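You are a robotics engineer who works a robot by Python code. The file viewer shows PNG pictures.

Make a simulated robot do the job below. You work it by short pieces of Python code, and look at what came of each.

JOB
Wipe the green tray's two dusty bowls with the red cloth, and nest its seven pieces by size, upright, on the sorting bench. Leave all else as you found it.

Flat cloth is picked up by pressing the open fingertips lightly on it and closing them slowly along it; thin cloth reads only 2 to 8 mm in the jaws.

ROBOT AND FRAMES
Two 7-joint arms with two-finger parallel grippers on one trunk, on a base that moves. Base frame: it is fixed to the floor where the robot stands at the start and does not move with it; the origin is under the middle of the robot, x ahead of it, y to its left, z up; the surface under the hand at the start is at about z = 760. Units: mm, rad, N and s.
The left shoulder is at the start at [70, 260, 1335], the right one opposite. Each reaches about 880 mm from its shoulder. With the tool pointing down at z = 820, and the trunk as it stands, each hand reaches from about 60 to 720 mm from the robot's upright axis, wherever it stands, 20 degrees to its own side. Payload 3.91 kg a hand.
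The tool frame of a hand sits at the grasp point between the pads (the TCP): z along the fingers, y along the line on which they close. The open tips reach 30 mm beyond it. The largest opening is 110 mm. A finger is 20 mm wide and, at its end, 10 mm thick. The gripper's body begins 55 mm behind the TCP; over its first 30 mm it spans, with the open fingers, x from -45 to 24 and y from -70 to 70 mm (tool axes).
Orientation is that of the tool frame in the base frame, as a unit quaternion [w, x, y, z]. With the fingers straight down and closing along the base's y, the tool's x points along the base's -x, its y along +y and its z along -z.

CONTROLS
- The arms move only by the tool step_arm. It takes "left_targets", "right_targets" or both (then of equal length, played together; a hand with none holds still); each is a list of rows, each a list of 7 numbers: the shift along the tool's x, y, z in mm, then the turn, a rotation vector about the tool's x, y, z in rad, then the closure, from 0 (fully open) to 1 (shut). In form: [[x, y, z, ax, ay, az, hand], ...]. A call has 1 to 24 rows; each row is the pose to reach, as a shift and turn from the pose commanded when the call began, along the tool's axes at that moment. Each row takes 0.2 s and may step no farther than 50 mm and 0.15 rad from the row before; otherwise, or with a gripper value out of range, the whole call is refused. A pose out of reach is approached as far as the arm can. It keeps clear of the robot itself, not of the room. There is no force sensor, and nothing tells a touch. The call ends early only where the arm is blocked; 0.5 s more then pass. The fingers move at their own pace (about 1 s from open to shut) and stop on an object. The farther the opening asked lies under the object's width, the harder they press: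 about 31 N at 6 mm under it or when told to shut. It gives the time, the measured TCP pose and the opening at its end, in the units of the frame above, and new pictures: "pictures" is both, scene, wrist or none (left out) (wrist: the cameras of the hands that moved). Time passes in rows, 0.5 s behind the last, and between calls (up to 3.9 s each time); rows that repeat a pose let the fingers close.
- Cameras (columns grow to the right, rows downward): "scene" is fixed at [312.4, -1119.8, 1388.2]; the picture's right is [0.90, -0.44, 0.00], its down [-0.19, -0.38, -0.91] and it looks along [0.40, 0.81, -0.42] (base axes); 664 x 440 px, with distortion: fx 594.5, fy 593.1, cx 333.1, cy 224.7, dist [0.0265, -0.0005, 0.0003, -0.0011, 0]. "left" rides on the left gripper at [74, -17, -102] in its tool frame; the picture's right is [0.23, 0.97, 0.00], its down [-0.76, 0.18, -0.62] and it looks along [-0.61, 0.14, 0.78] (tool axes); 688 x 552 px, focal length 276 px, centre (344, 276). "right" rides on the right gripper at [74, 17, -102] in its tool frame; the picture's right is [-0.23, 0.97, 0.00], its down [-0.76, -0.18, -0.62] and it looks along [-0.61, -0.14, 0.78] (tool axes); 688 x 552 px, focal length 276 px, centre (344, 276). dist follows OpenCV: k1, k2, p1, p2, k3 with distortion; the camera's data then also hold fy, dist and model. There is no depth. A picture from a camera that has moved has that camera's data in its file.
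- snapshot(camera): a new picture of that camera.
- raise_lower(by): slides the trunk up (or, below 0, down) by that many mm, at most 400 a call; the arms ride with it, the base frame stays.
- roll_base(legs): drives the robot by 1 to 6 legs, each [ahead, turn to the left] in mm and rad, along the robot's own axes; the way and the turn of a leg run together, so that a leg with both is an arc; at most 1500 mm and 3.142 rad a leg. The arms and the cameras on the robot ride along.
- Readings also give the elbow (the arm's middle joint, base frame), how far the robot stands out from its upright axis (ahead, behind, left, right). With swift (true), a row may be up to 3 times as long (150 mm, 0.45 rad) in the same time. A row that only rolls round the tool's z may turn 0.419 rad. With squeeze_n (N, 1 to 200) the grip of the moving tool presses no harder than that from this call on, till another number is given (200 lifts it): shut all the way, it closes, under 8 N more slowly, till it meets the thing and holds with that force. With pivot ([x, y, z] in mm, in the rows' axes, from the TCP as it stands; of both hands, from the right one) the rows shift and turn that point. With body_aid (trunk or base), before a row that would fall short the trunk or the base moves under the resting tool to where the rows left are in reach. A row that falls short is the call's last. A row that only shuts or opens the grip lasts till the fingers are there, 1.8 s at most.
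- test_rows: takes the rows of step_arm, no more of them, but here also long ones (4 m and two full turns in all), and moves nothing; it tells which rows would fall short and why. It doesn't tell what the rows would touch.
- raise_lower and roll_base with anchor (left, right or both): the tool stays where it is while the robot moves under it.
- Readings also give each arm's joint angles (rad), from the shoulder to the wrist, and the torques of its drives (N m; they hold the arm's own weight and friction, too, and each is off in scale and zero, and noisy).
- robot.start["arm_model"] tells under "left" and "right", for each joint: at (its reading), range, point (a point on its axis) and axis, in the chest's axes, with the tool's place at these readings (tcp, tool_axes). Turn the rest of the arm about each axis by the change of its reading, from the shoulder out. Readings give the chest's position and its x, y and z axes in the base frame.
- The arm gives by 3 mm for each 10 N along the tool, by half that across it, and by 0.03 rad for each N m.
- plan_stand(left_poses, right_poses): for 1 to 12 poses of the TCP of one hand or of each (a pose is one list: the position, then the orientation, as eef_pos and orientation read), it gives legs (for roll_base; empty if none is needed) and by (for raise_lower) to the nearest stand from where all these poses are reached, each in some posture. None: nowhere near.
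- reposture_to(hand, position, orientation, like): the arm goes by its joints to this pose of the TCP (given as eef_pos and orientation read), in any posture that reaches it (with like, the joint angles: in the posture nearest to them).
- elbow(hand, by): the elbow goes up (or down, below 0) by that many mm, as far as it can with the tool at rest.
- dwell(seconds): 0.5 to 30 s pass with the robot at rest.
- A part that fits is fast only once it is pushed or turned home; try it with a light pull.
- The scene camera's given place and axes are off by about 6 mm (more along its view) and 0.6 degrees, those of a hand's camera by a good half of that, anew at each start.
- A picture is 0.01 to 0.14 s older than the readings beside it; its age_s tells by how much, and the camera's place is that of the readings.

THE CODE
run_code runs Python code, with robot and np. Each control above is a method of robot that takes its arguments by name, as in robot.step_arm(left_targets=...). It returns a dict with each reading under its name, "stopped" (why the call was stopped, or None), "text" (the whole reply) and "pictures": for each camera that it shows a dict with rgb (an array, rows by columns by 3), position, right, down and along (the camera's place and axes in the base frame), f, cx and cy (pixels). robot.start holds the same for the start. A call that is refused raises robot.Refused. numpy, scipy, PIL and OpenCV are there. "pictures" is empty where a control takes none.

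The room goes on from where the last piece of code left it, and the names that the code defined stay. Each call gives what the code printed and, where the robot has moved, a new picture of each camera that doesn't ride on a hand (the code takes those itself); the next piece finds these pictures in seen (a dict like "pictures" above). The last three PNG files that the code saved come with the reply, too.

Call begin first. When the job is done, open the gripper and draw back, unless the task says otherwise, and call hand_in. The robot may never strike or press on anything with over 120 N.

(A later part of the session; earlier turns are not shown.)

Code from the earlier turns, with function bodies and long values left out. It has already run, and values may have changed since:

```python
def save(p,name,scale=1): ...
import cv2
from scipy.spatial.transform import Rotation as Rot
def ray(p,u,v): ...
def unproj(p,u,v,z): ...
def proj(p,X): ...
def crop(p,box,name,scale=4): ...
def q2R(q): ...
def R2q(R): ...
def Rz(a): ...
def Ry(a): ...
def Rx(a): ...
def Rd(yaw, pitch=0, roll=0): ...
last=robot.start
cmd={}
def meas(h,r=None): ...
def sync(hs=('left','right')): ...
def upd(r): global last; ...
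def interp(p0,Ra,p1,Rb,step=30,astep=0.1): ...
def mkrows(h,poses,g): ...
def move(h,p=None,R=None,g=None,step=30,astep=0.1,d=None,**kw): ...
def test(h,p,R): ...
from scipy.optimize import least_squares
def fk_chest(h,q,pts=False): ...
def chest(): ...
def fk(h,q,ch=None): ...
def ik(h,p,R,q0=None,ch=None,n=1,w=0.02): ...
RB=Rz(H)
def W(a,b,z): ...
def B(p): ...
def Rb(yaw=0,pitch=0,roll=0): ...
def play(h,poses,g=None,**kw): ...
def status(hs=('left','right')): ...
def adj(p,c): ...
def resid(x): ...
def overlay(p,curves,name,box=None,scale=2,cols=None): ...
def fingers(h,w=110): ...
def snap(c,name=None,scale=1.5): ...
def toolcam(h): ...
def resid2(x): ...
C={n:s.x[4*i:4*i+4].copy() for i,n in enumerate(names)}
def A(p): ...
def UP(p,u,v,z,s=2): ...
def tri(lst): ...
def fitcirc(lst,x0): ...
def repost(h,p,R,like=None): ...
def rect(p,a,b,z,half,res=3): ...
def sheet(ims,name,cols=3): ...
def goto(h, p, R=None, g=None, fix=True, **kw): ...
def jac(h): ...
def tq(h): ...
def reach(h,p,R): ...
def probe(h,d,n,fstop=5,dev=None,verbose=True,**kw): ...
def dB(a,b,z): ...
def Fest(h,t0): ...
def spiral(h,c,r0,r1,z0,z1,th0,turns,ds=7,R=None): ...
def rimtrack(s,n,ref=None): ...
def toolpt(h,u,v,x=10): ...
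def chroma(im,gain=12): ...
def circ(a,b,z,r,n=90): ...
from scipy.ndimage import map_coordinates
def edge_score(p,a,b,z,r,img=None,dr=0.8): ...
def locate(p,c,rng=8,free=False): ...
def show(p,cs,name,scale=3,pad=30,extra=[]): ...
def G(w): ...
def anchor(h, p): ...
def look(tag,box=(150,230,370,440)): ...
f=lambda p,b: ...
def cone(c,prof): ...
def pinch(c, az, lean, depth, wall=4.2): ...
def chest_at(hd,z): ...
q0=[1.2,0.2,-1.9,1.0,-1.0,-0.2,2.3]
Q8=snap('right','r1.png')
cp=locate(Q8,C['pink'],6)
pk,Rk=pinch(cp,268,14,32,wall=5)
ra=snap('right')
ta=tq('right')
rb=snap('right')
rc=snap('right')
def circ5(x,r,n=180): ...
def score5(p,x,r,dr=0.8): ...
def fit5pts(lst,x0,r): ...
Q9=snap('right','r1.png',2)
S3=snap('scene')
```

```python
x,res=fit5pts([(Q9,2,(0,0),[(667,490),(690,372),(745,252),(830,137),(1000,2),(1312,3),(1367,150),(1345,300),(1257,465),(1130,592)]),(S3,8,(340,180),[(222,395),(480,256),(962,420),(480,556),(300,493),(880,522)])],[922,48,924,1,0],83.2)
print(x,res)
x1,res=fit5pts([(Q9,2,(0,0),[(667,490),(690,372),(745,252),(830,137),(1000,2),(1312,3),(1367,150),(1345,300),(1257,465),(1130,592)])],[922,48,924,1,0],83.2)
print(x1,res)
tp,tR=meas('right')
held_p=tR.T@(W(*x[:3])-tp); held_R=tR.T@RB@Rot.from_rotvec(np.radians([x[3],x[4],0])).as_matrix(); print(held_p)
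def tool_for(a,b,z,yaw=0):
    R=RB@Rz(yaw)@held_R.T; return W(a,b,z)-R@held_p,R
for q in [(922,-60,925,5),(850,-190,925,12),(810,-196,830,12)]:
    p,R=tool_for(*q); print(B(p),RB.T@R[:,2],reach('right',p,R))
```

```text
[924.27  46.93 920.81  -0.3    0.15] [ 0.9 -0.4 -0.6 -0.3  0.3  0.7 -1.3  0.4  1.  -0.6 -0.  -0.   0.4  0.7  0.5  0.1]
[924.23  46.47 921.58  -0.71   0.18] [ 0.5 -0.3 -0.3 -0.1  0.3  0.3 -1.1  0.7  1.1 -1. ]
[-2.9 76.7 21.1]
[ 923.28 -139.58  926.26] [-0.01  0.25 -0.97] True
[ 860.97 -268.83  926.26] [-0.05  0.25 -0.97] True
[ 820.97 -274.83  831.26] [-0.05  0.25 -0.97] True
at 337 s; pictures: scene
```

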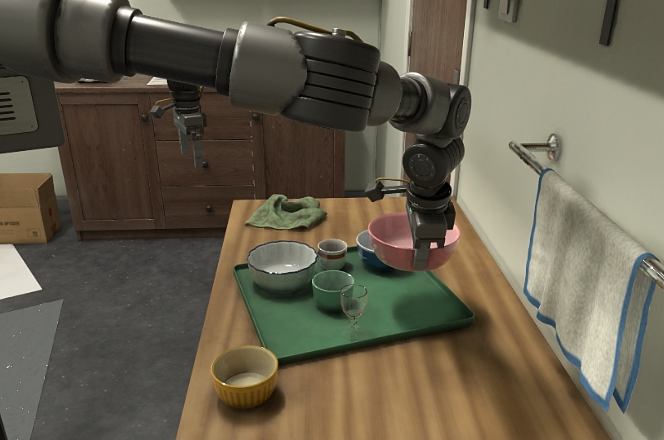

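```python
sync(['right'])
move('right',*tool_for(922,-110,925,5),step=15)
move('right',*tool_for(810,-196,925,12),step=15)
move('right',*tool_for(810,-196,845,12),step=10); status(['right'])
crop(snap('scene'),(260,270,470,440),'a.png',4)
move('right',*tool_for(810,-196,827,12),step=4)
t0=probe('right',[0,0,-1.5],11,fstop=5)
snap('right','r1.png'); crop(snap('scene'),(260,270,470,440),'b.png',4)
```

```text
right B [ 821.49 -277.64  845.9 ] err [ 0.52 -2.82 -0.36] rerr [-0.37 -0.12 -0.19] w 4.9 q [ 1.12  1.14 -1.75  1.41 -0.84  0.12  2.09] elb [ 666. -443. 1239.]
cmd [ 820.97 -274.83  826.76] err [-1.33 -1.2   0.14] F [0. 0. 0.] tq [17.2   8.51  8.34 -0.14  0.57  0.86  0.08]
cmd [ 820.97 -274.83  825.26] err [-0.58 -0.13  0.34] F [-1.6  0.7  0.5] tq [16.94  8.17  7.88  0.85  0.55  0.71  0.06]
cmd [ 820.97 -274.83  823.76] err [ 0.52 -2.28  2.34] F [-0.7  0.3 -0.4] tq [16.89  8.04  7.6   0.64  0.5   0.9   0.02]
cmd [ 820.97 -274.83  822.26] err [ 0.04 -1.39  0.14] F [ 0.6 -0.1 -0.4] tq [17.02  8.21  8.28  0.11  0.46  0.84  0.09]
cmd [ 820.97 -274.83  820.76] err [-1.44 -2.    1.84] F [-0.2 -0.1  0.9] tq [17.49  8.35  7.68  0.49  0.53  0.9   0.08]
cmd [ 820.97 -274.83  819.26] err [-1.03 -1.4   0.54] F [ 0.3  0.2 -1. ] tq [17.11  7.87  7.46  0.34  0.5   0.84  0.03]
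cmd [ 820.97 -274.83  817.76] err [-0.75  0.01 -0.66] F [-0.4 -0.  -0. ] tq [17.14  8.17  7.32  0.49  0.52  0.99  0.04]
cmd [ 820.97 -274.83  816.26] err [ 0.57 -2.15  0.84] F [-0.6 -0.5 -0.2] tq [16.55  8.54  7.51  0.41  0.43  0.92  0.02]
cmd [ 820.97 -274.83  814.76] err [-0.08 -1.87 -0.46] F [ 0.9 -0.5 -3.4] tq [16.22  8.02  7.04 -0.13  0.34  0.55 -0.06]
cmd [ 820.97 -274.83  813.26] err [ 0.26 -2.17  0.54] F [ 0.8 -0.8 -3.5] tq [15.82  8.37  7.35 -0.07  0.39  0.29  0.19]
cmd [ 820.97 -274.83  811.76] err [-0.27 -3.25  4.04] F [-0.8 -0.2 -6.9] tq [14.38  7.36  5.57  0.35 -0.11  0.5   0.08]
at 351 s; pictures: scene, a.png, r1.png, b.png
```

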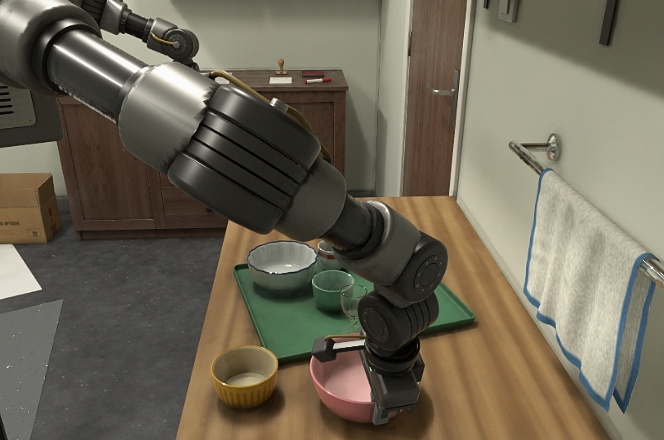

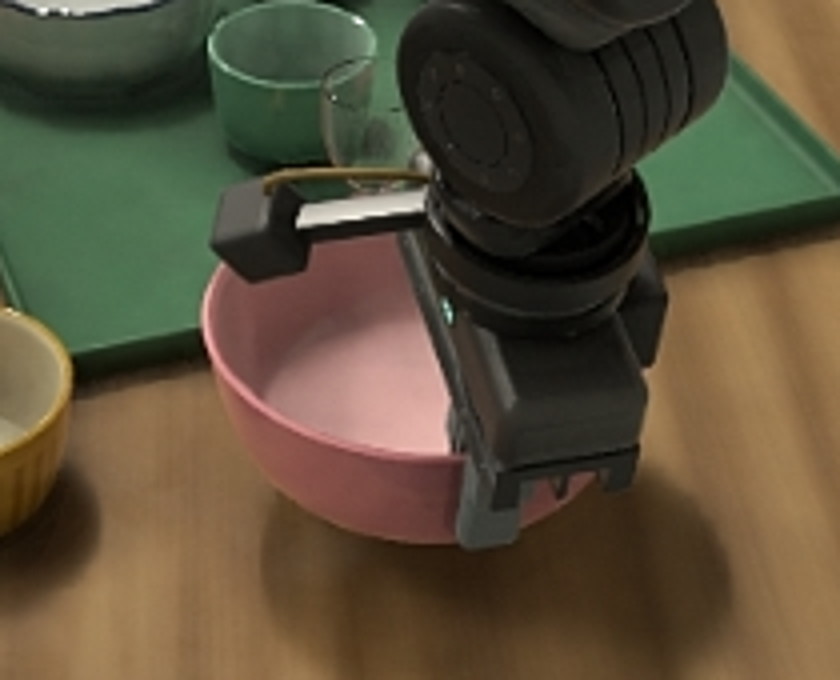

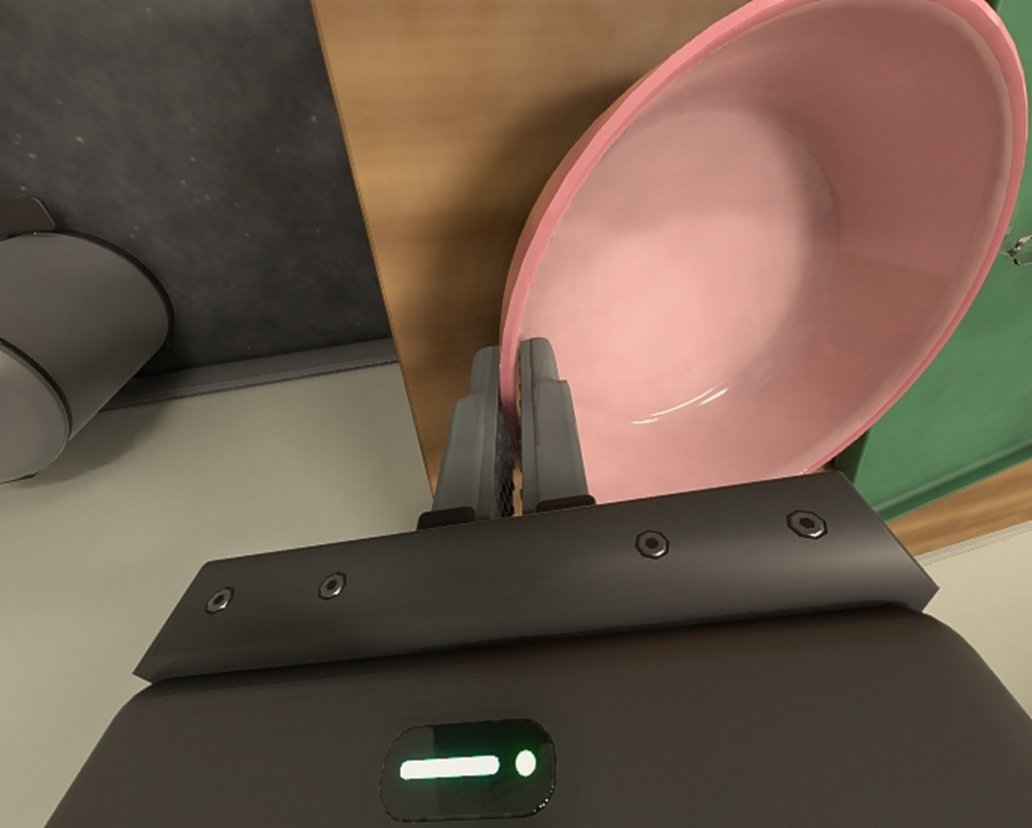

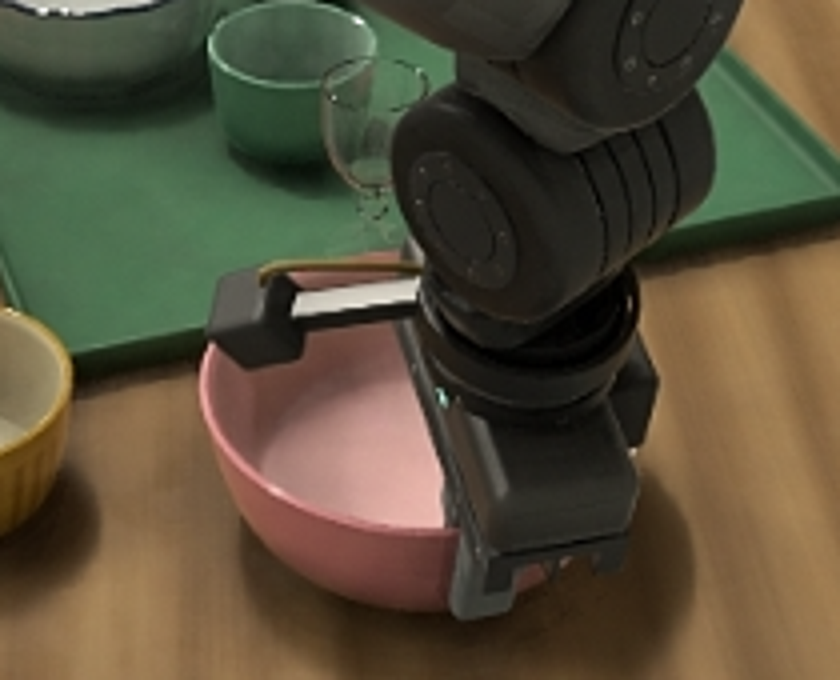

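```python
move('right',d=[0,0,2]); play('right',[cmd['right']]*3,[G(9),G(15),G(22)])
move('right',cmd['right'][0]-cmd['right'][1][:,2]*60,step=8)
move('right',W(810,-196,915),Rb(15),g=G(80),step=15); status(['right'])
Q10=snap('right','r1.png'); cn=locate(Q10,[810,-198,816.5,83.2],8); print(cn); show(Q10,[cn],'a.png',3)
p=W(684,150,900)
print(reach('right',W(750,-40,925),Rb(30)),reach('right',p,Rb(45)))
```

```text
right B [ 810.45 -197.76  915.6 ] err [ 0.45 -1.76  0.6 ] rerr [-0.25 -0.33 -0.04] w 80.1 q [ 1.35  1.   -1.76  1.7  -1.22 -0.17  2.43] elb [ 707. -390. 1267.]
[ 808.34 -198.47  816.5    83.2 ]
True True
at 357 s; pictures: scene, r1.png, a.png
```

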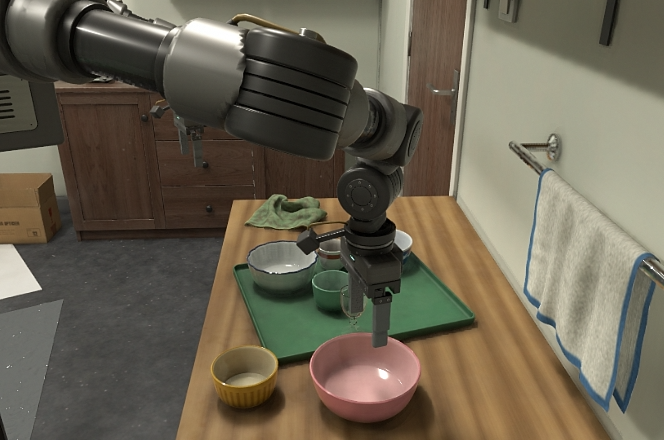

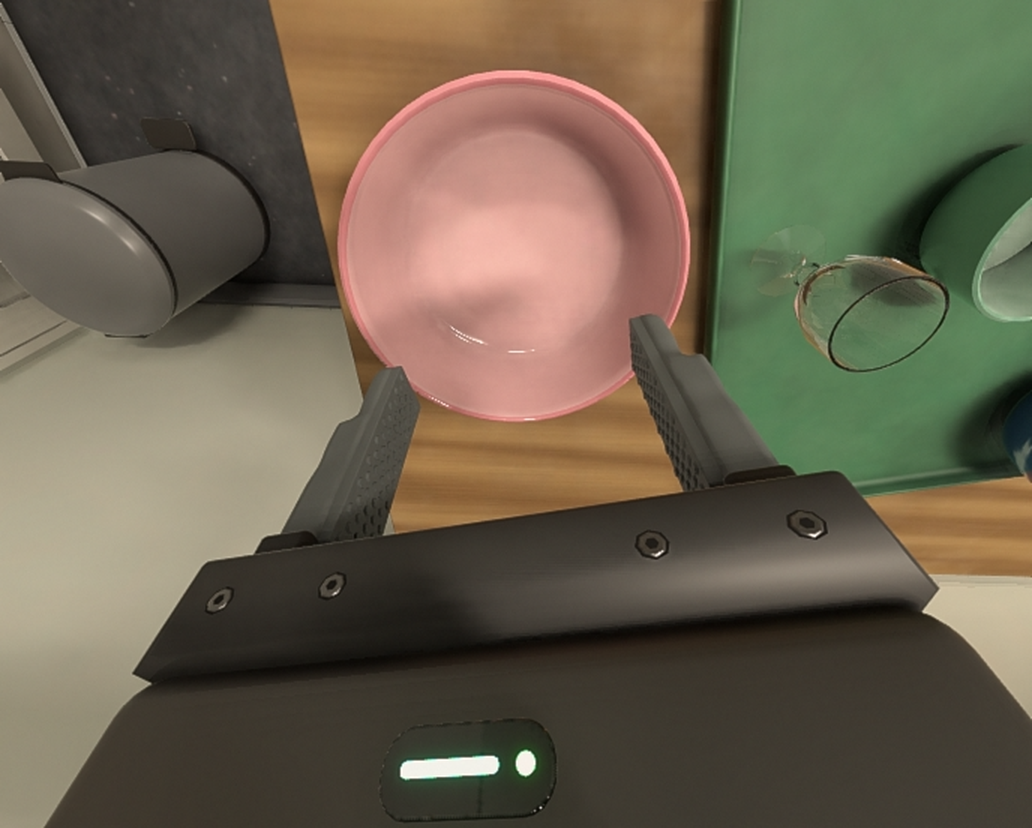

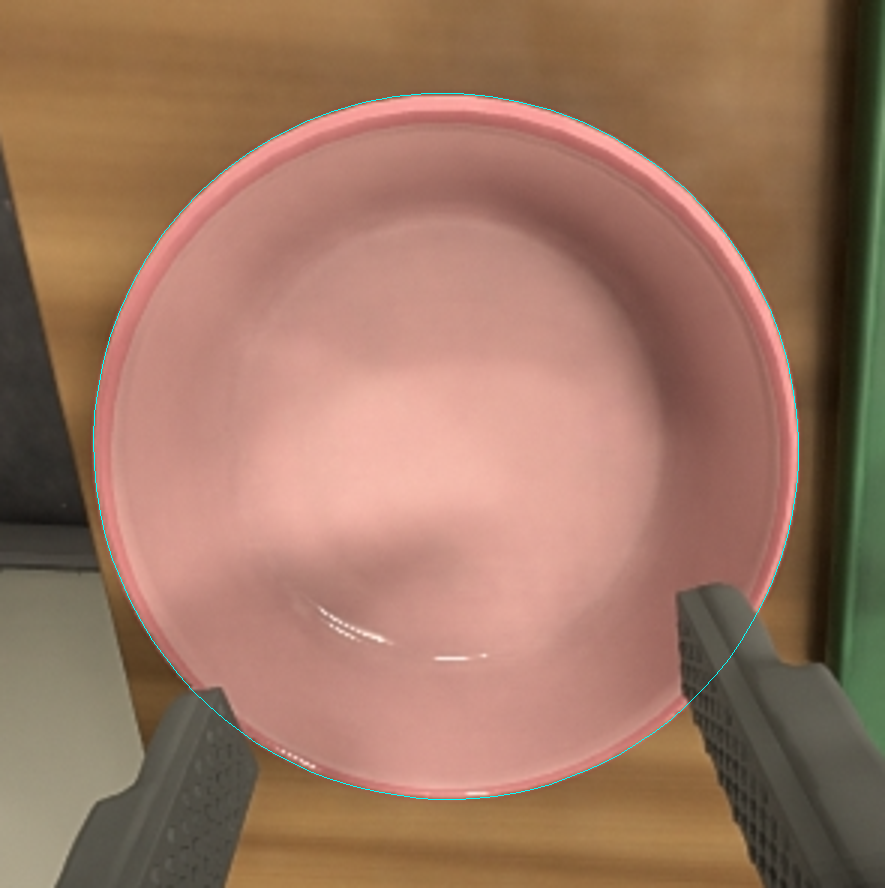

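```python
move('right',W(740,-40,925),Rb(30),step=20)
move('right',W(700,165,890),Rb(45),step=20); status(['right'])
Q11=snap('right','r1.png'); cwh=locate(Q11,[683,151,818,71.5],8); print(cwh); show(Q11,[cwh],'a.png',3)
a=rect(Q11,cwh[0],cwh[1],770,75,4); sheet([a,chroma(a)],'b.png',2)
```

```text
right B [699.41 164.17 887.  ] err [-0.59 -0.83 -3.  ] rerr [-0.35 -0.1  -0.1 ] w 80.1 q [ 1.36  0.07 -1.85  1.32 -1.24 -0.14  2.47] elb [ 714.  -52. 1235.]
[683.95 155.16 818.    71.5 ]
at 362 s; pictures: scene, r1.png, a.png, b.png
```

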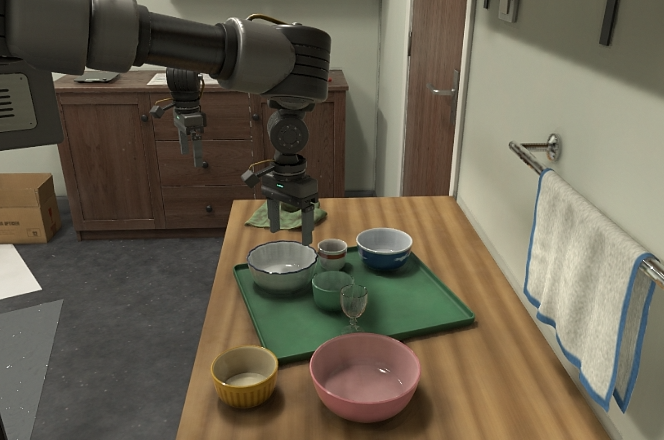

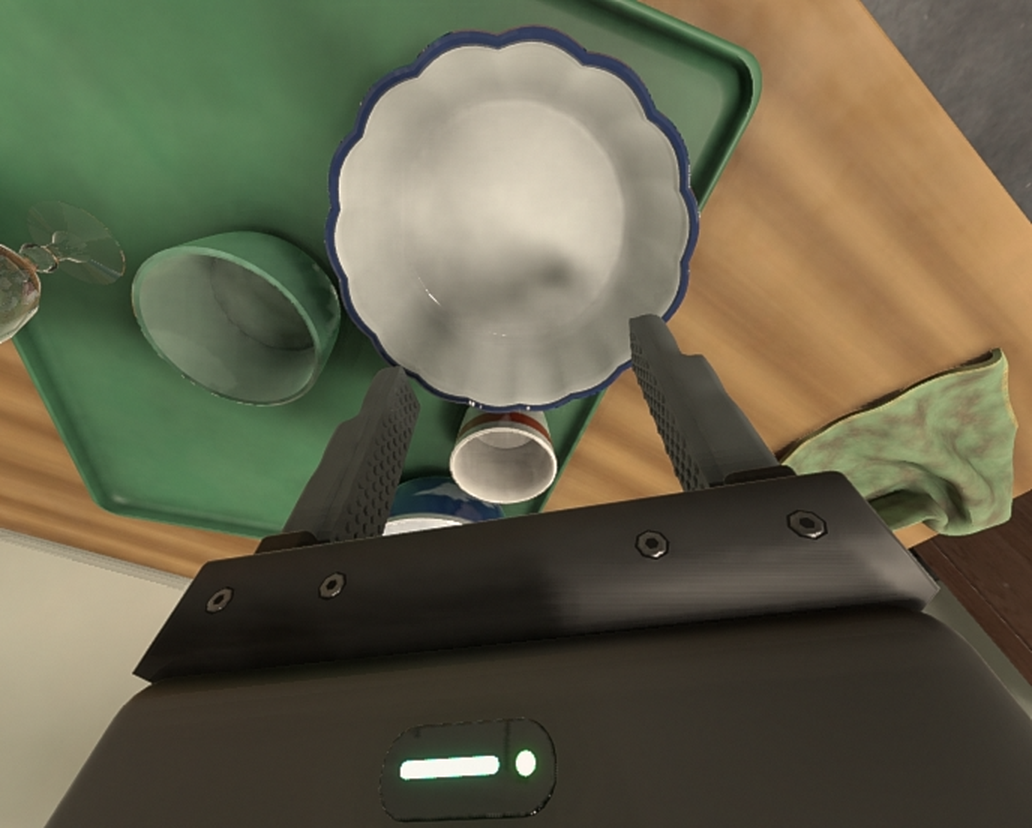

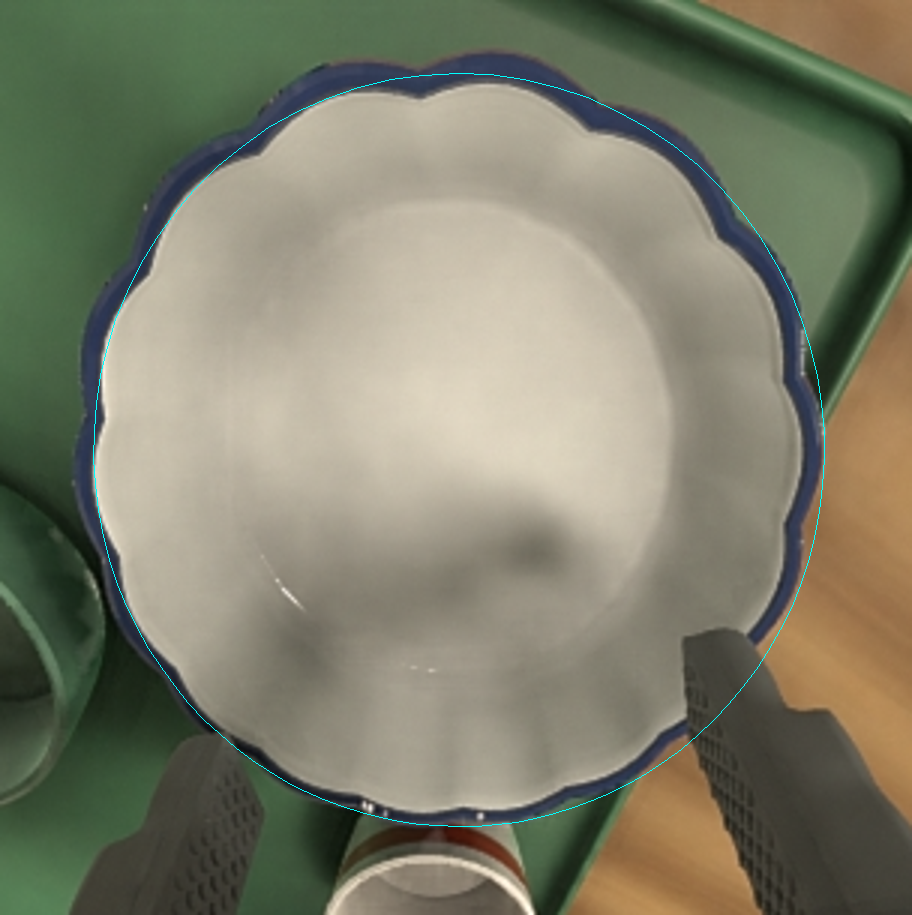

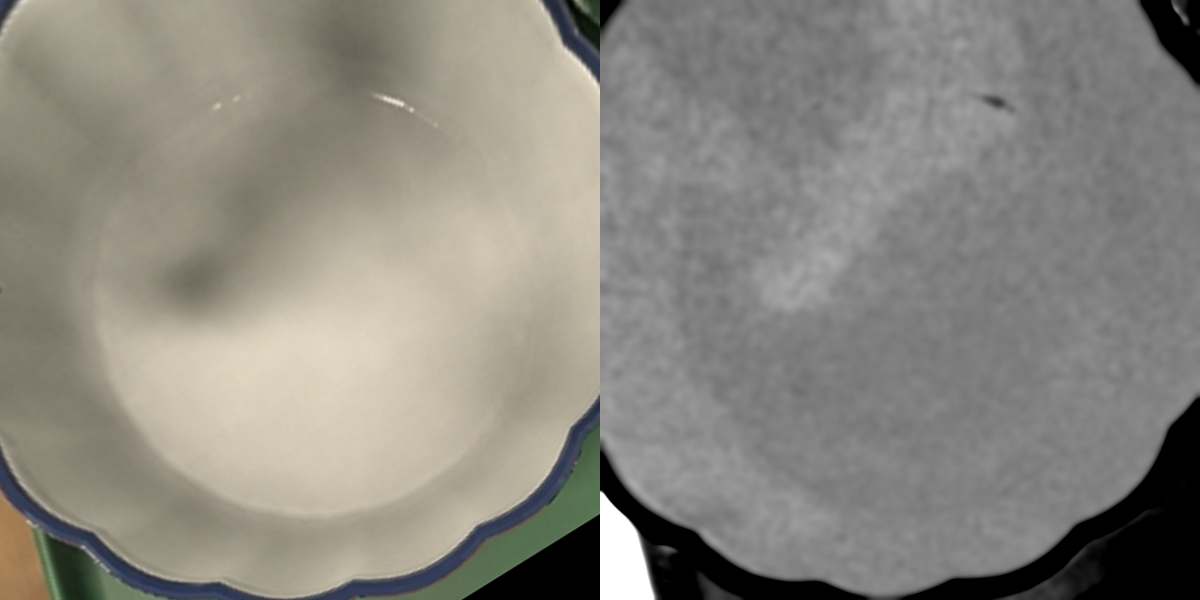

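```python
def unproj_many(p,uv,z):
    pp=A(p); x=(uv[:,0]-pp['cx'])/pp['f']; y=(uv[:,1]-pp['cy'])/pp['f']
    d=pp['along']+x[:,None]*pp['right']+y[:,None]*pp['down']; o=pp['position']
    return (o+d*((z-o[2])/d[:,2])[:,None])@RB
def maskfit(p,mask,c,tol=8):
    v,u=np.nonzero(mask); X=unproj_many(p,np.stack([u,v],1).astype(float),c[2])[:,:2]
    rr=np.hypot(*(X-c[:2]).T); X=X[abs(rr-c[3])<tol]
    th=np.arctan2(*(X-c[:2]).T[::-1]); bins=((th+np.pi)/(2*np.pi)*72).astype(int)
    Y=np.array([X[bins==k].mean(0) for k in range(72) if (bins==k).sum()>2])
    s=least_squares(lambda x:np.hypot(*(Y-x[:2]).T)-x[2],[c[0],c[1],c[3]],loss='soft_l1'); return np.array([s.x[0],s.x[1],c[2],s.x[2]]),len(Y)
def bluemask(p):
    f=p['rgb'].astype(float); return (f[...,2]>f[...,0]+12)&(f[...,2]>f[...,1]+8)
cwh,n=maskfit(Q11,bluemask(Q11),np.array([683,153,817,70.5])); print(cwh,n)
anchor('right',Q11)
move('right',W(cwh[0],cwh[1],870),step=10); move('right',W(cwh[0],cwh[1],817),step=8); status(['right'])
ra=snap('right')
for w in (88,92,96,100,104):
    move('right',g=G(w)); print(w,last['right_gripper_width'])
    if w-last['right_gripper_width']>3: break
snap('right','r1.png')
```

```text
[684.12 152.51 817.    70.8 ] 61
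  anchor [699.71 165.73 887.91] cmd was [700. 165. 890.]
right B [685.54 148.98 817.  ] err [ 1.42 -3.54  0.  ] rerr [-0.35 -0.1  -0.1 ] w 80.1 q [ 1.23  0.07 -1.92  1.24 -1.12 -0.21  2.4 ] elb [ 701.  -58. 1188.]
88 88.2
92 91.9
96 94.5
100 96.2
at 372 s; pictures: scene, r1.png
```

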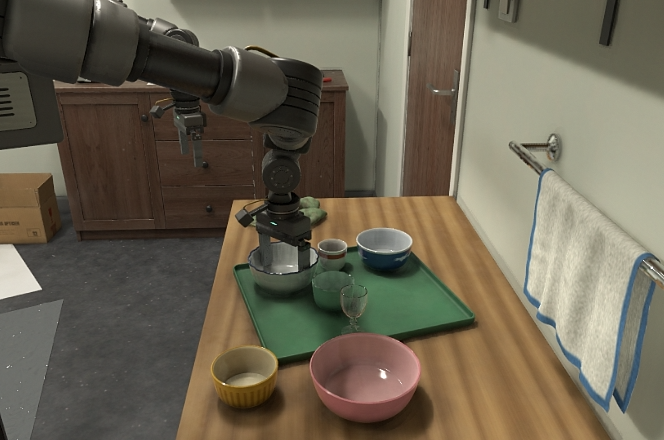

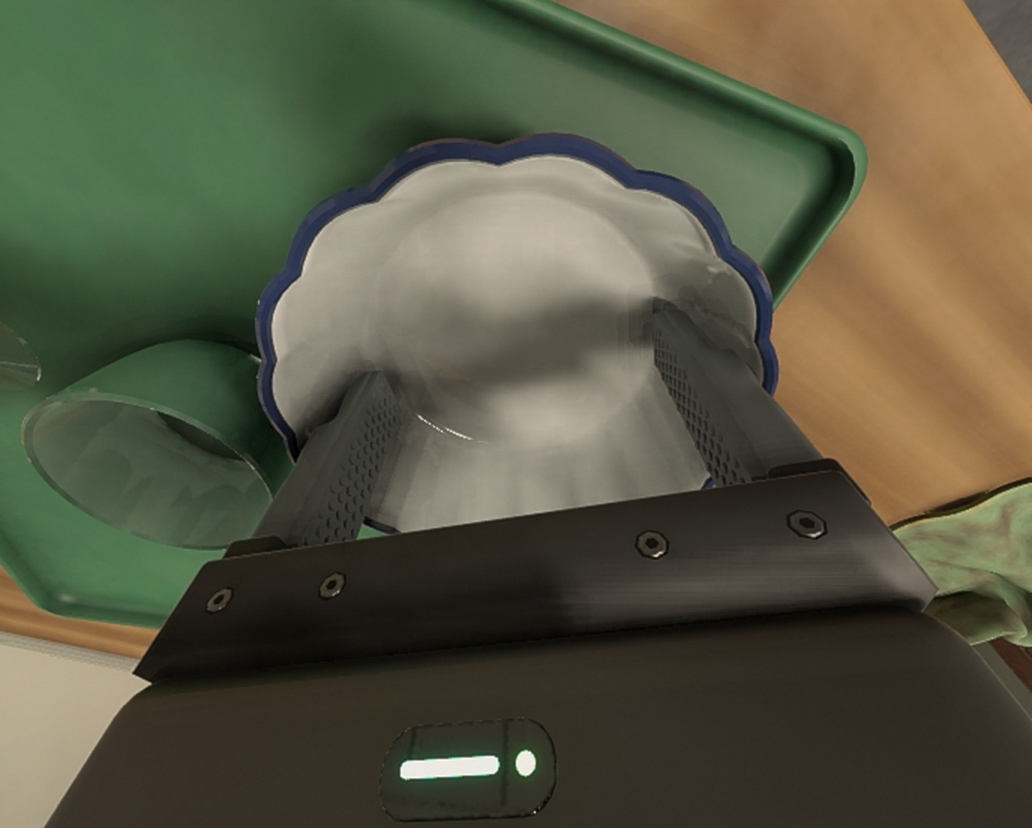

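```python
def inhand(h,p,c0):
    # rim centre in tool frame from this picture alone
    return None
ra=snap('right'); ta=tq('right')
move('right',d=[0,0,8],step=2); status(['right']); print(Fest('right',ta))
rb=snap('right')
upd(robot.dwell(seconds=4)); print(last['right_gripper_width'])
rc=snap('right')
sheet([cv2.resize(x['rgb'][70:380,160:530],None,fx=1.3,fy=1.3,interpolation=cv2.INTER_CUBIC) for x in (ra,rb,rc)],'a.png')
for x in (ra,rb,rc):
    m=bluemask(x)[70:300,160:530]; v,u=np.nonzero(m); print(u.mean(),v.mean(),m.sum())
crop(snap('scene'),(220,200,380,320),'b.png',5)
```

```text
right B [684.67 151.1  824.1 ] err [ 0.55 -1.41 -0.9 ] rerr [-0.48  0.1  -0.1 ] w 96.1 q [ 1.24  0.07 -1.91  1.26 -1.14 -0.21  2.42] elb [ 702.  -59. 1192.]
[-0.1 -0.4  3.8]
96.2
183.2396975425331 81.06975425330813 5290
182.77810487580496 80.58969641214351 5435
183.55195172543844 80.28927022440128 5303
at 378 s; pictures: scene, a.png, b.png
```

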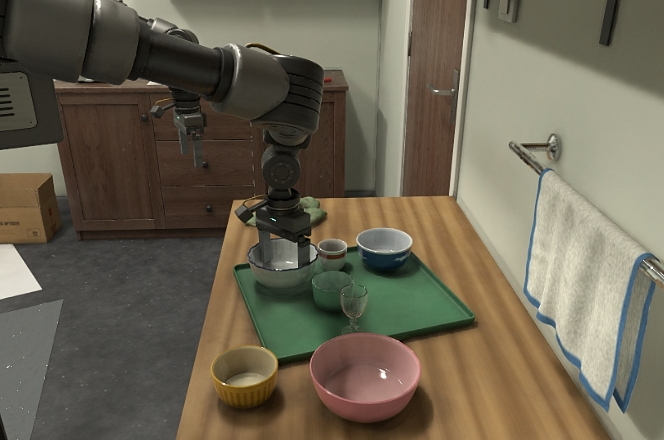

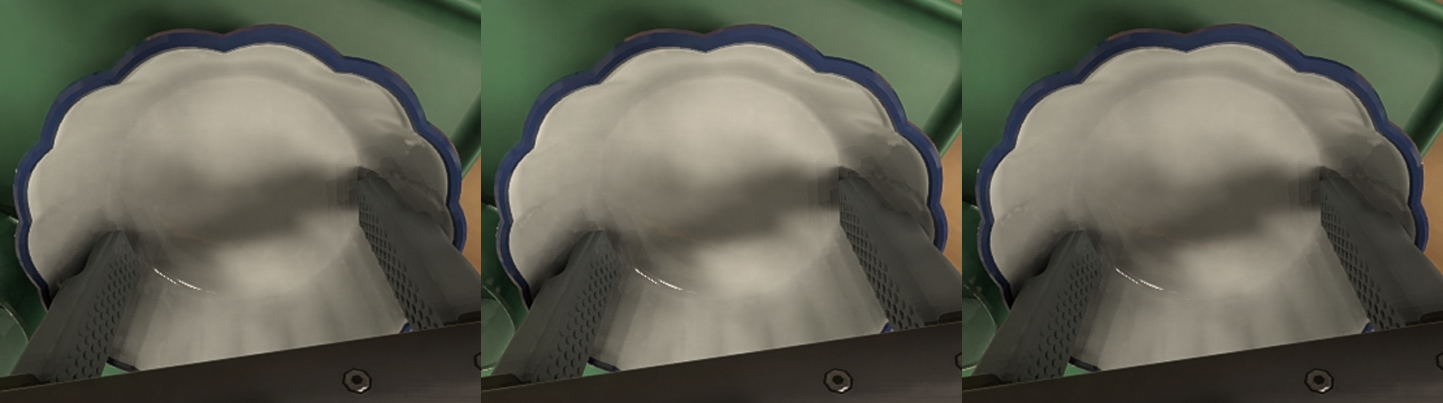

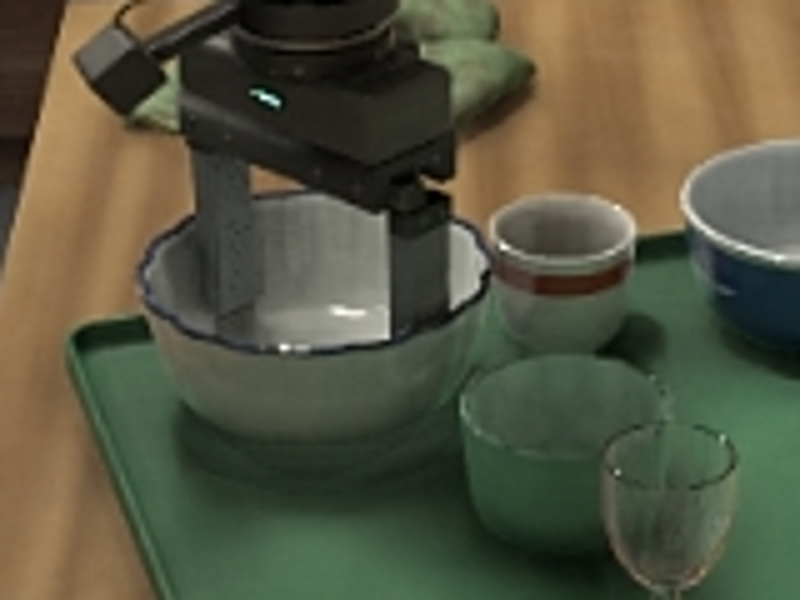

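```python
sync(['right'])
move('right',W(684,152,900),step=10)
move('right',W(690,-110,905),Rb(25),step=15)
move('right',W(cn[0],cn[1],905),Rb(15),step=15)
move('right',W(cn[0],cn[1],880),step=8); status(['right'])
Q12=snap('right','r1.png'); S4=snap('scene')
tp=B(meas('right')[0]); ch,n=maskfit(Q12,bluemask(Q12),np.array([tp[0],tp[1],tp[2],70.8])); print('held white',ch,n)
def pinkmask(p):
    f=p['rgb'].astype(float); return (f[...,0]>f[...,1]*1.35)&(f[...,2]>f[...,1]*0.93)
c2=locate(Q12,cn,5); print('pink',c2,cn); show(Q12,[c2,ch],'a.png',3)
crop(S4,(280,270,460,440),'b.png',5)
```

```text
right B [ 807.39 -201.61  879.2 ] err [-0.95 -3.14 -0.8 ] rerr [ 0.29 -0.14  0.42] w 96.3 q [ 1.33  0.97 -1.87  1.64 -1.07 -0.17  2.38] elb [ 712. -382. 1259.]
held white [ 809.61 -199.64  879.2    71.73] 39
pink [ 809.21 -198.3   816.5    83.2 ] [ 808.34 -198.47  816.5    83.2 ]
at 387 s; pictures: scene, r1.png, a.png, b.png
```

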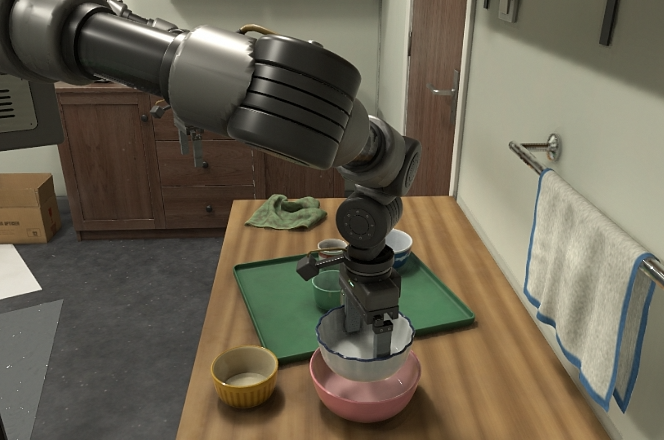

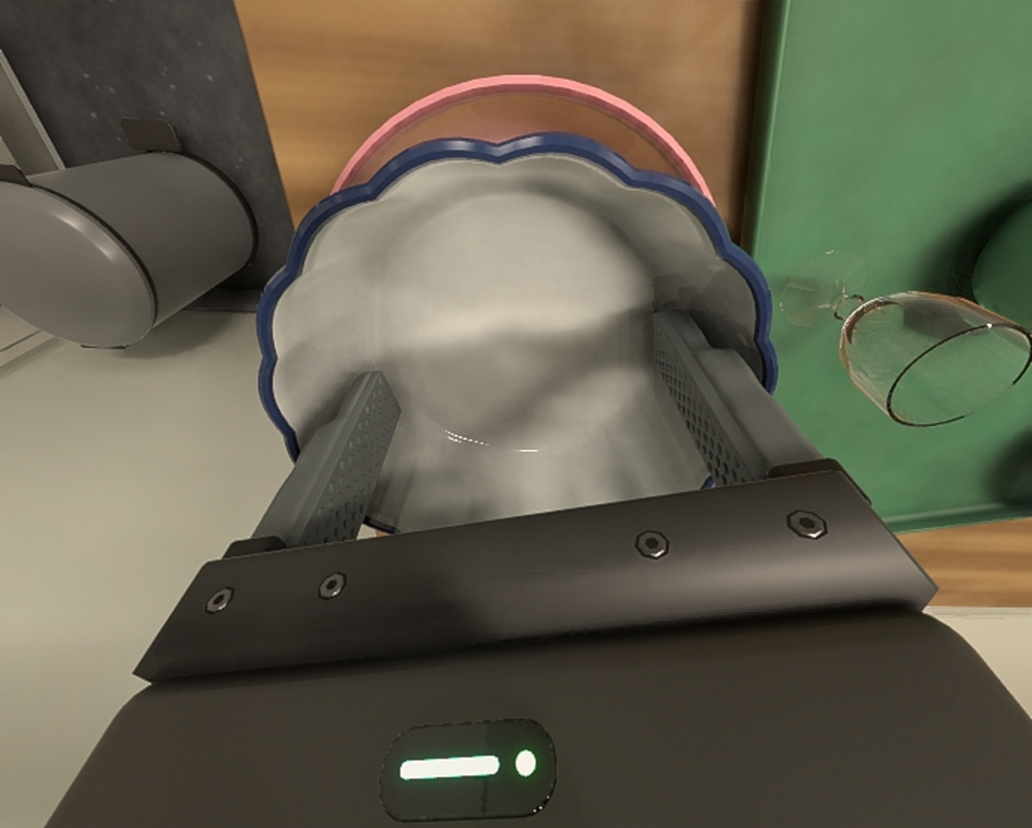

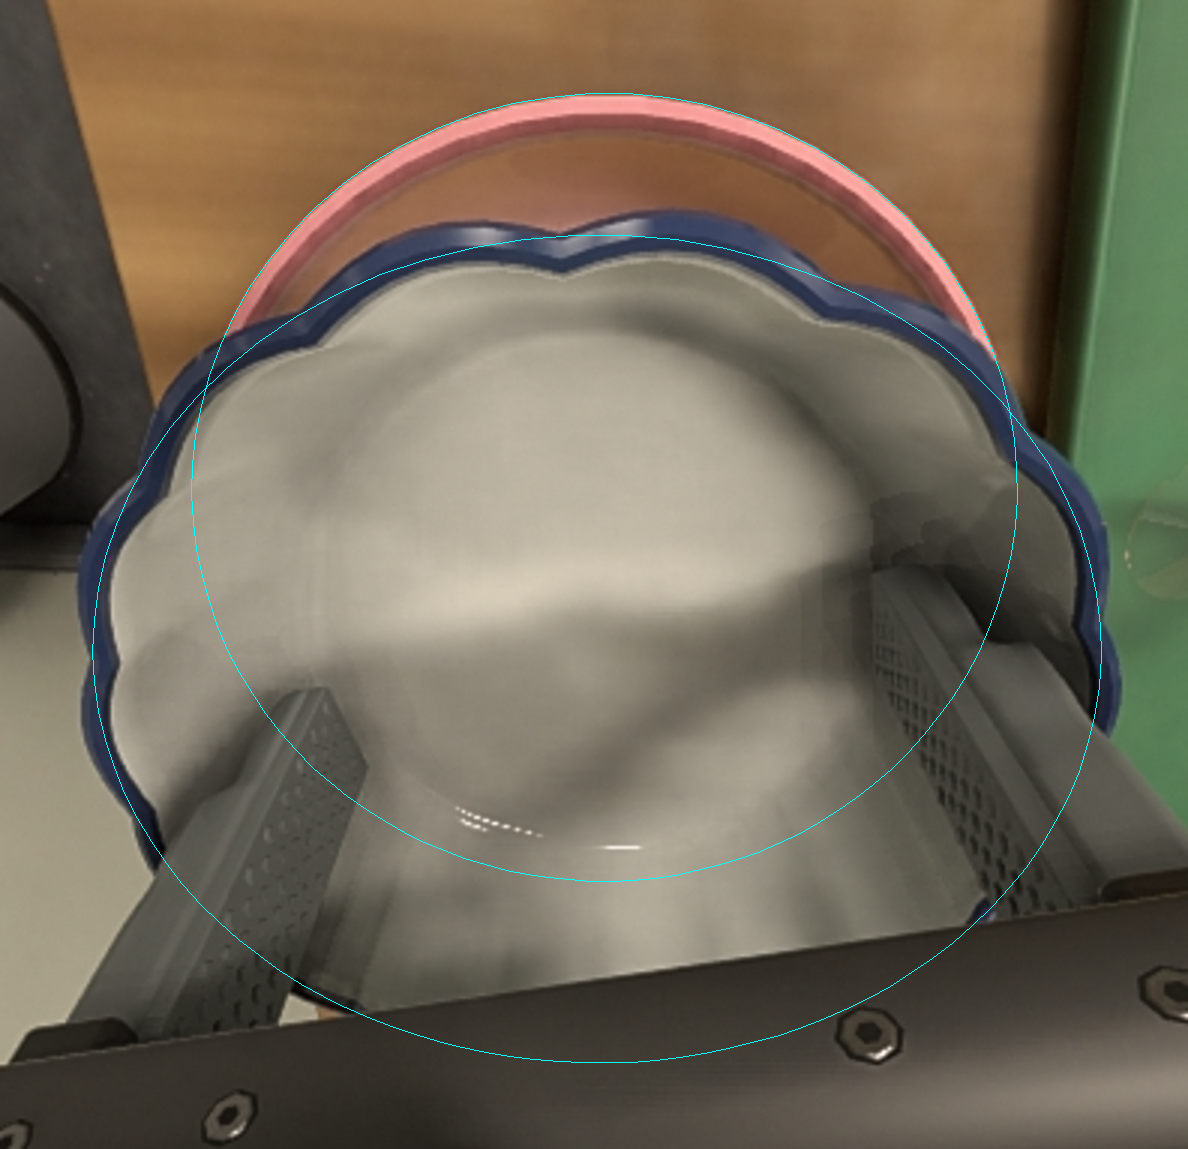

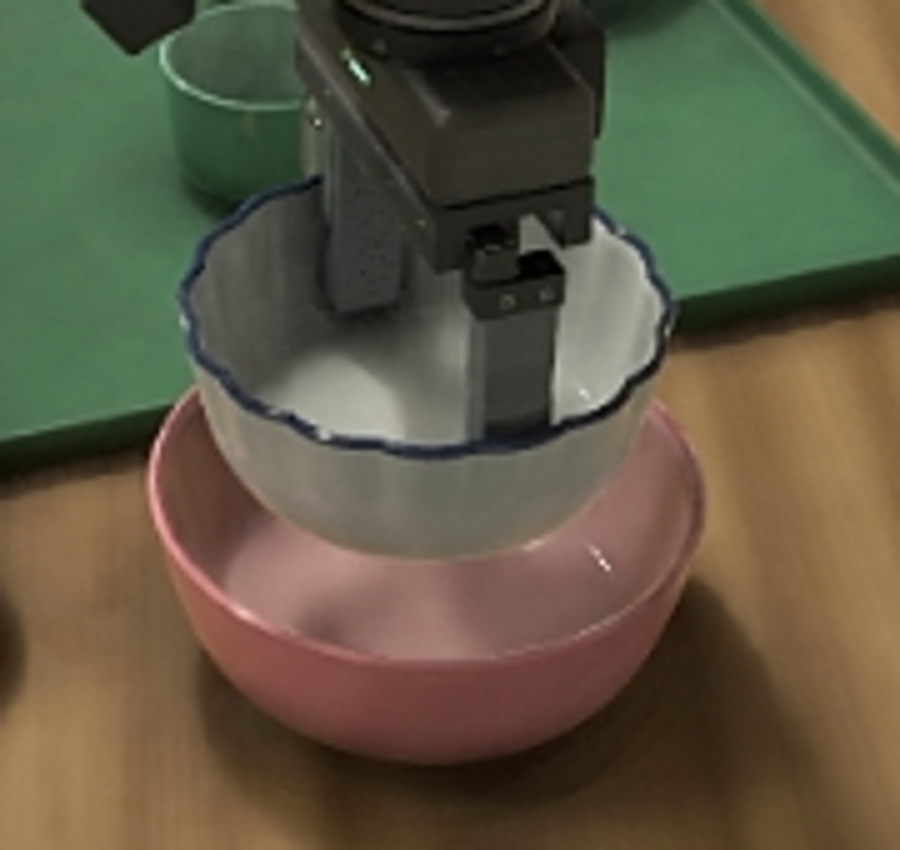

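```python
move('right',d=dB(0,1.3,0))
z=cmd['right'][0][2]; move('right',d=[0,0,836-z],step=6)
t0=probe('right',[0,0,-1.5],16,fstop=5.5)
Q13=snap('right','r1.png'); crop(snap('scene'),(280,270,460,440),'b.png',5)
```

```text
cmd [ 808.34 -197.17  834.5 ] err [ 0.93 -2.69 -1.1 ] F [0. 0. 0.] tq [19.37  3.98  8.24  0.23  0.09  0.25  0.  ]
cmd [ 808.34 -197.17  833.  ] err [ 2.28 -2.03 -0.2 ] F [-1.6 -0.4  2.1] tq [19.76  4.15  7.58  0.96  0.12  0.14  0.  ]
cmd [ 808.34 -197.17  831.5 ] err [-0.46 -3.8  -1.9 ] F [ 1.5 -1.1 -0.3] tq [20.06  4.68  7.54 -0.19  0.15  0.05  0.01]
cmd [ 808.34 -197.17  830.  ] err [-0.76 -0.68 -1.6 ] F [-1.2 -0.1  0.7] tq [19.65  4.25  7.21  0.87  0.09  0.04  0.08]
cmd [ 808.34 -197.17  828.5 ] err [-0.48 -0.57 -1.6 ] F [ 0.4 -0.3 -0.5] tq [19.74  4.38  7.46  0.15  0.12  0.02  0.05]
cmd [ 808.34 -197.17  827.  ] err [-0.72 -1.32 -2.  ] F [-0.2 -0.1  0.2] tq [19.93  4.19  7.29  0.52  0.18  0.01  0.04]
cmd [ 808.34 -197.17  825.5 ] err [ 0.08 -1.42 -1.5 ] F [-1.4 -0.5  1. ] tq [19.66  4.5   7.01  0.93  0.14  0.04  0.01]
cmd [ 808.34 -197.17  824.  ] err [-0.57 -1.15  0.6 ] F [-0.4 -0.2  1. ] tq [20.18  4.31  7.4   0.5   0.12  0.1   0.04]
cmd [ 808.34 -197.17  822.5 ] err [-0.17 -0.55 -0.4 ] F [-1.6 -0.5  0.9] tq [19.41  4.55  7.2   0.86  0.04  0.22  0.06]
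cmd [ 808.34 -197.17  821.  ] err [-0.25  0.17 -1.  ] F [-1.2 -0.4  2.8] tq [20.69  4.3   7.22  0.83 -0.01  0.14  0.11]
cmd [ 808.34 -197.17  819.5 ] err [-0.9   0.45  0.5 ] F [-2.1 -0.6 -2.5] tq [18.04  4.24  5.88  0.97 -0.04  0.17  0.07]
cmd [ 808.34 -197.17  818.  ] err [-0.55  0.38  1.6 ] F [-1.  -0.2 -6.2] tq [16.89  4.01  5.9   0.59  0.21  0.16  0.08]
at 395 s; pictures: scene, r1.png, b.png
```

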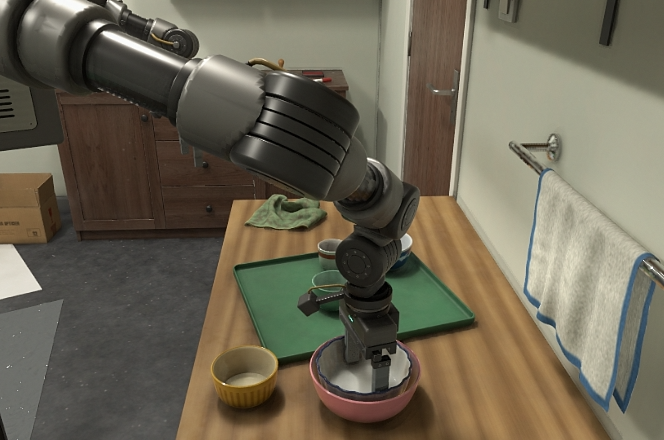

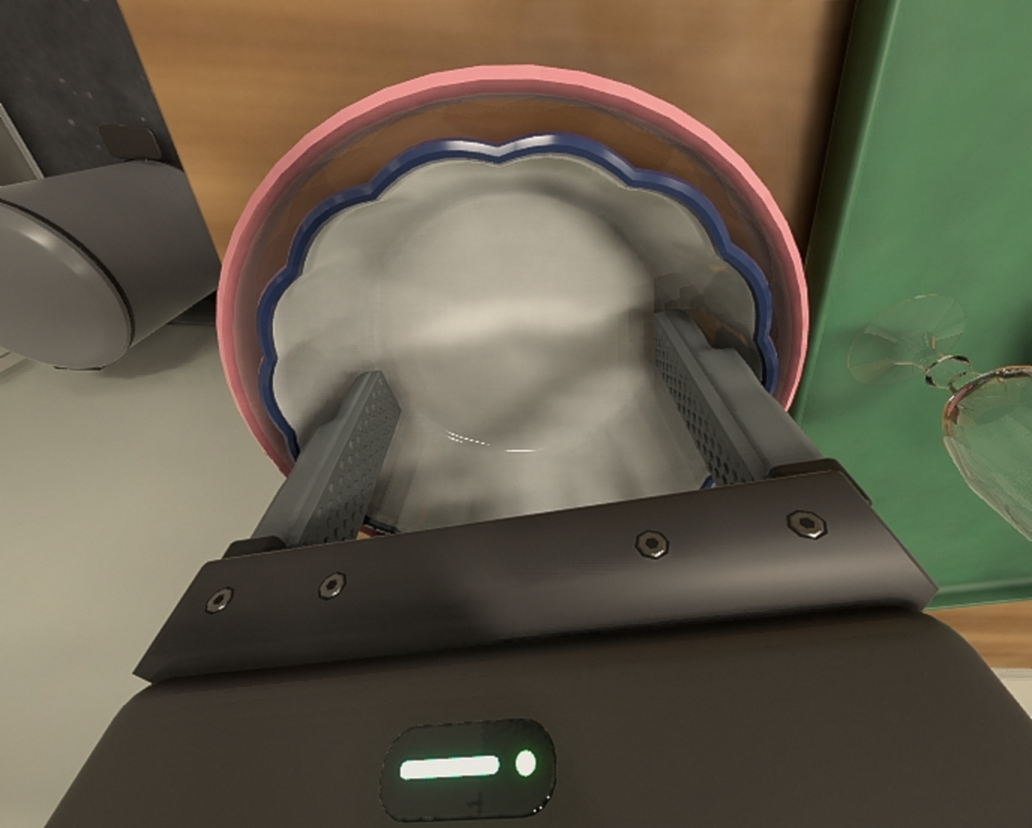

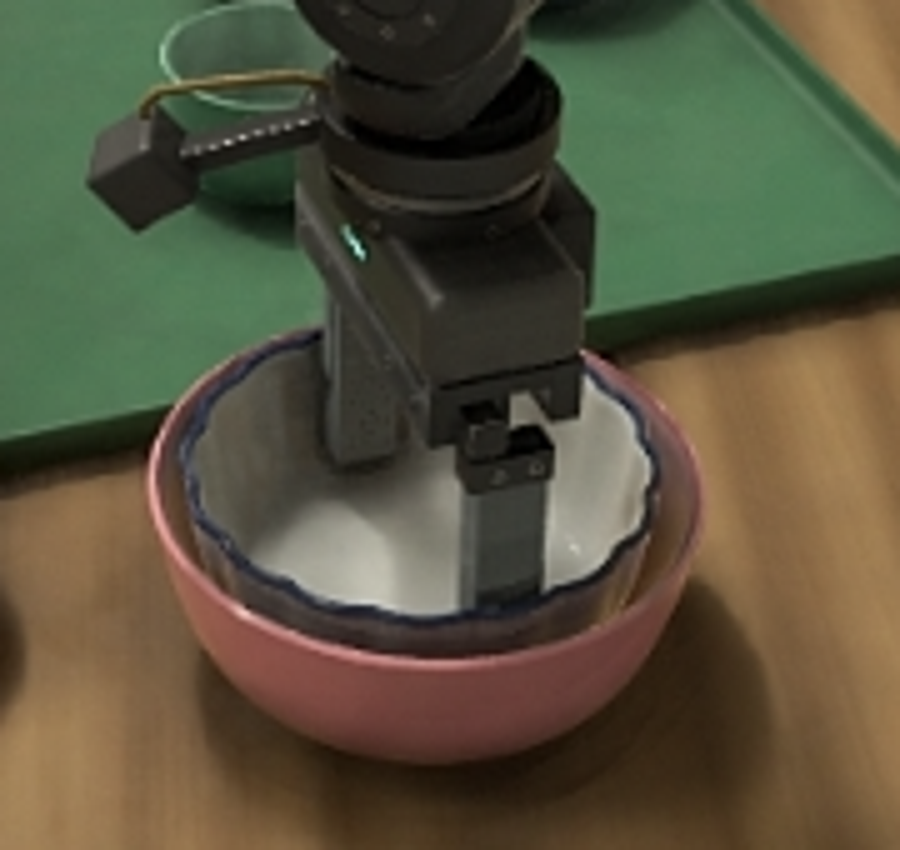

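```python
move('right',d=[0,0,1.5]); play('right',[cmd['right']]*2,[G(90),G(70)])
move('right',W(cn[0],cn[1],880),step=10); move('right',W(cn[0],cn[1],910),step=15)
Q14=snap('right','r1.png')
cwn,n=maskfit(Q14,bluemask(Q14),np.array([808,-198,819.5,70.8])); print(cwn,n); print(locate(Q14,cn,3))
for hd in (35,42,50):
  for z in (1270,1317):
    print(hd,z,[(round(float(e),2),round(float(m),2),round(float(q[3]),2),round(float(q[6]),2)) for p,R in [(W(900,219,820),Rb(45)),(W(900,219,905),Rb(45)),(W(787,210,820),Rb(45)),(W(808,-198,910),Rb(20)),(W(808,-198,825),Rb(20))] for e,m,q in ik('right',p,R,q0=q0,ch=chest_at(hd,z))])
```

```text
[ 808.07 -197.08  819.5    70.77] 61
[ 808.87 -198.52  816.5    83.2 ]
35 1270 [(0.1, 0.0, 0.32, 2.24), (0.0, 0.08, 0.48, 2.17), (0.0, 0.3, 1.0, 2.25), (0.0, 0.22, 1.92, 2.42), (0.0, 0.37, 1.76, 2.3)]
35 1317 [(0.21, 0.0, 0.28, 2.28), (0.03, 0.0, 0.36, 2.21), (0.0, 0.3, 0.79, 2.07), (0.0, 0.31, 1.84, 2.36), (0.0, 0.44, 1.64, 2.21)]
42 1270 [(0.0, 0.34, 0.46, 2.04), (0.0, 0.28, 0.75, 2.06), (0.0, 0.31, 1.22, 2.37), (0.0, 0.2, 1.99, 2.4), (0.0, 0.43, 1.83, 2.29)]
42 1317 [(0.01, 0.0, 0.32, 2.28), (0.0, 0.31, 0.58, 1.98), (0.0, 0.33, 1.06, 2.23), (0.0, 0.34, 1.91, 2.34), (0.0, 0.51, 1.72, 2.21)]
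50 1270 [(0.0, 0.32, 0.81, 2.01), (0.0, 0.29, 1.07, 2.19), (0.0, 0.32, 1.42, 2.46), (0.0, 0.45, 2.07, 2.42), (0.0, 0.61, 1.9, 2.31)]
50 1317 [(0.0, 0.37, 0.57, 1.88), (0.0, 0.31, 0.95, 2.11), (0.0, 0.34, 1.28, 2.34), (0.0, 0.53, 1.98, 2.36), (0.0, 0.73, 1.79, 2.24)]
at 400 s; pictures: scene, r1.png
```

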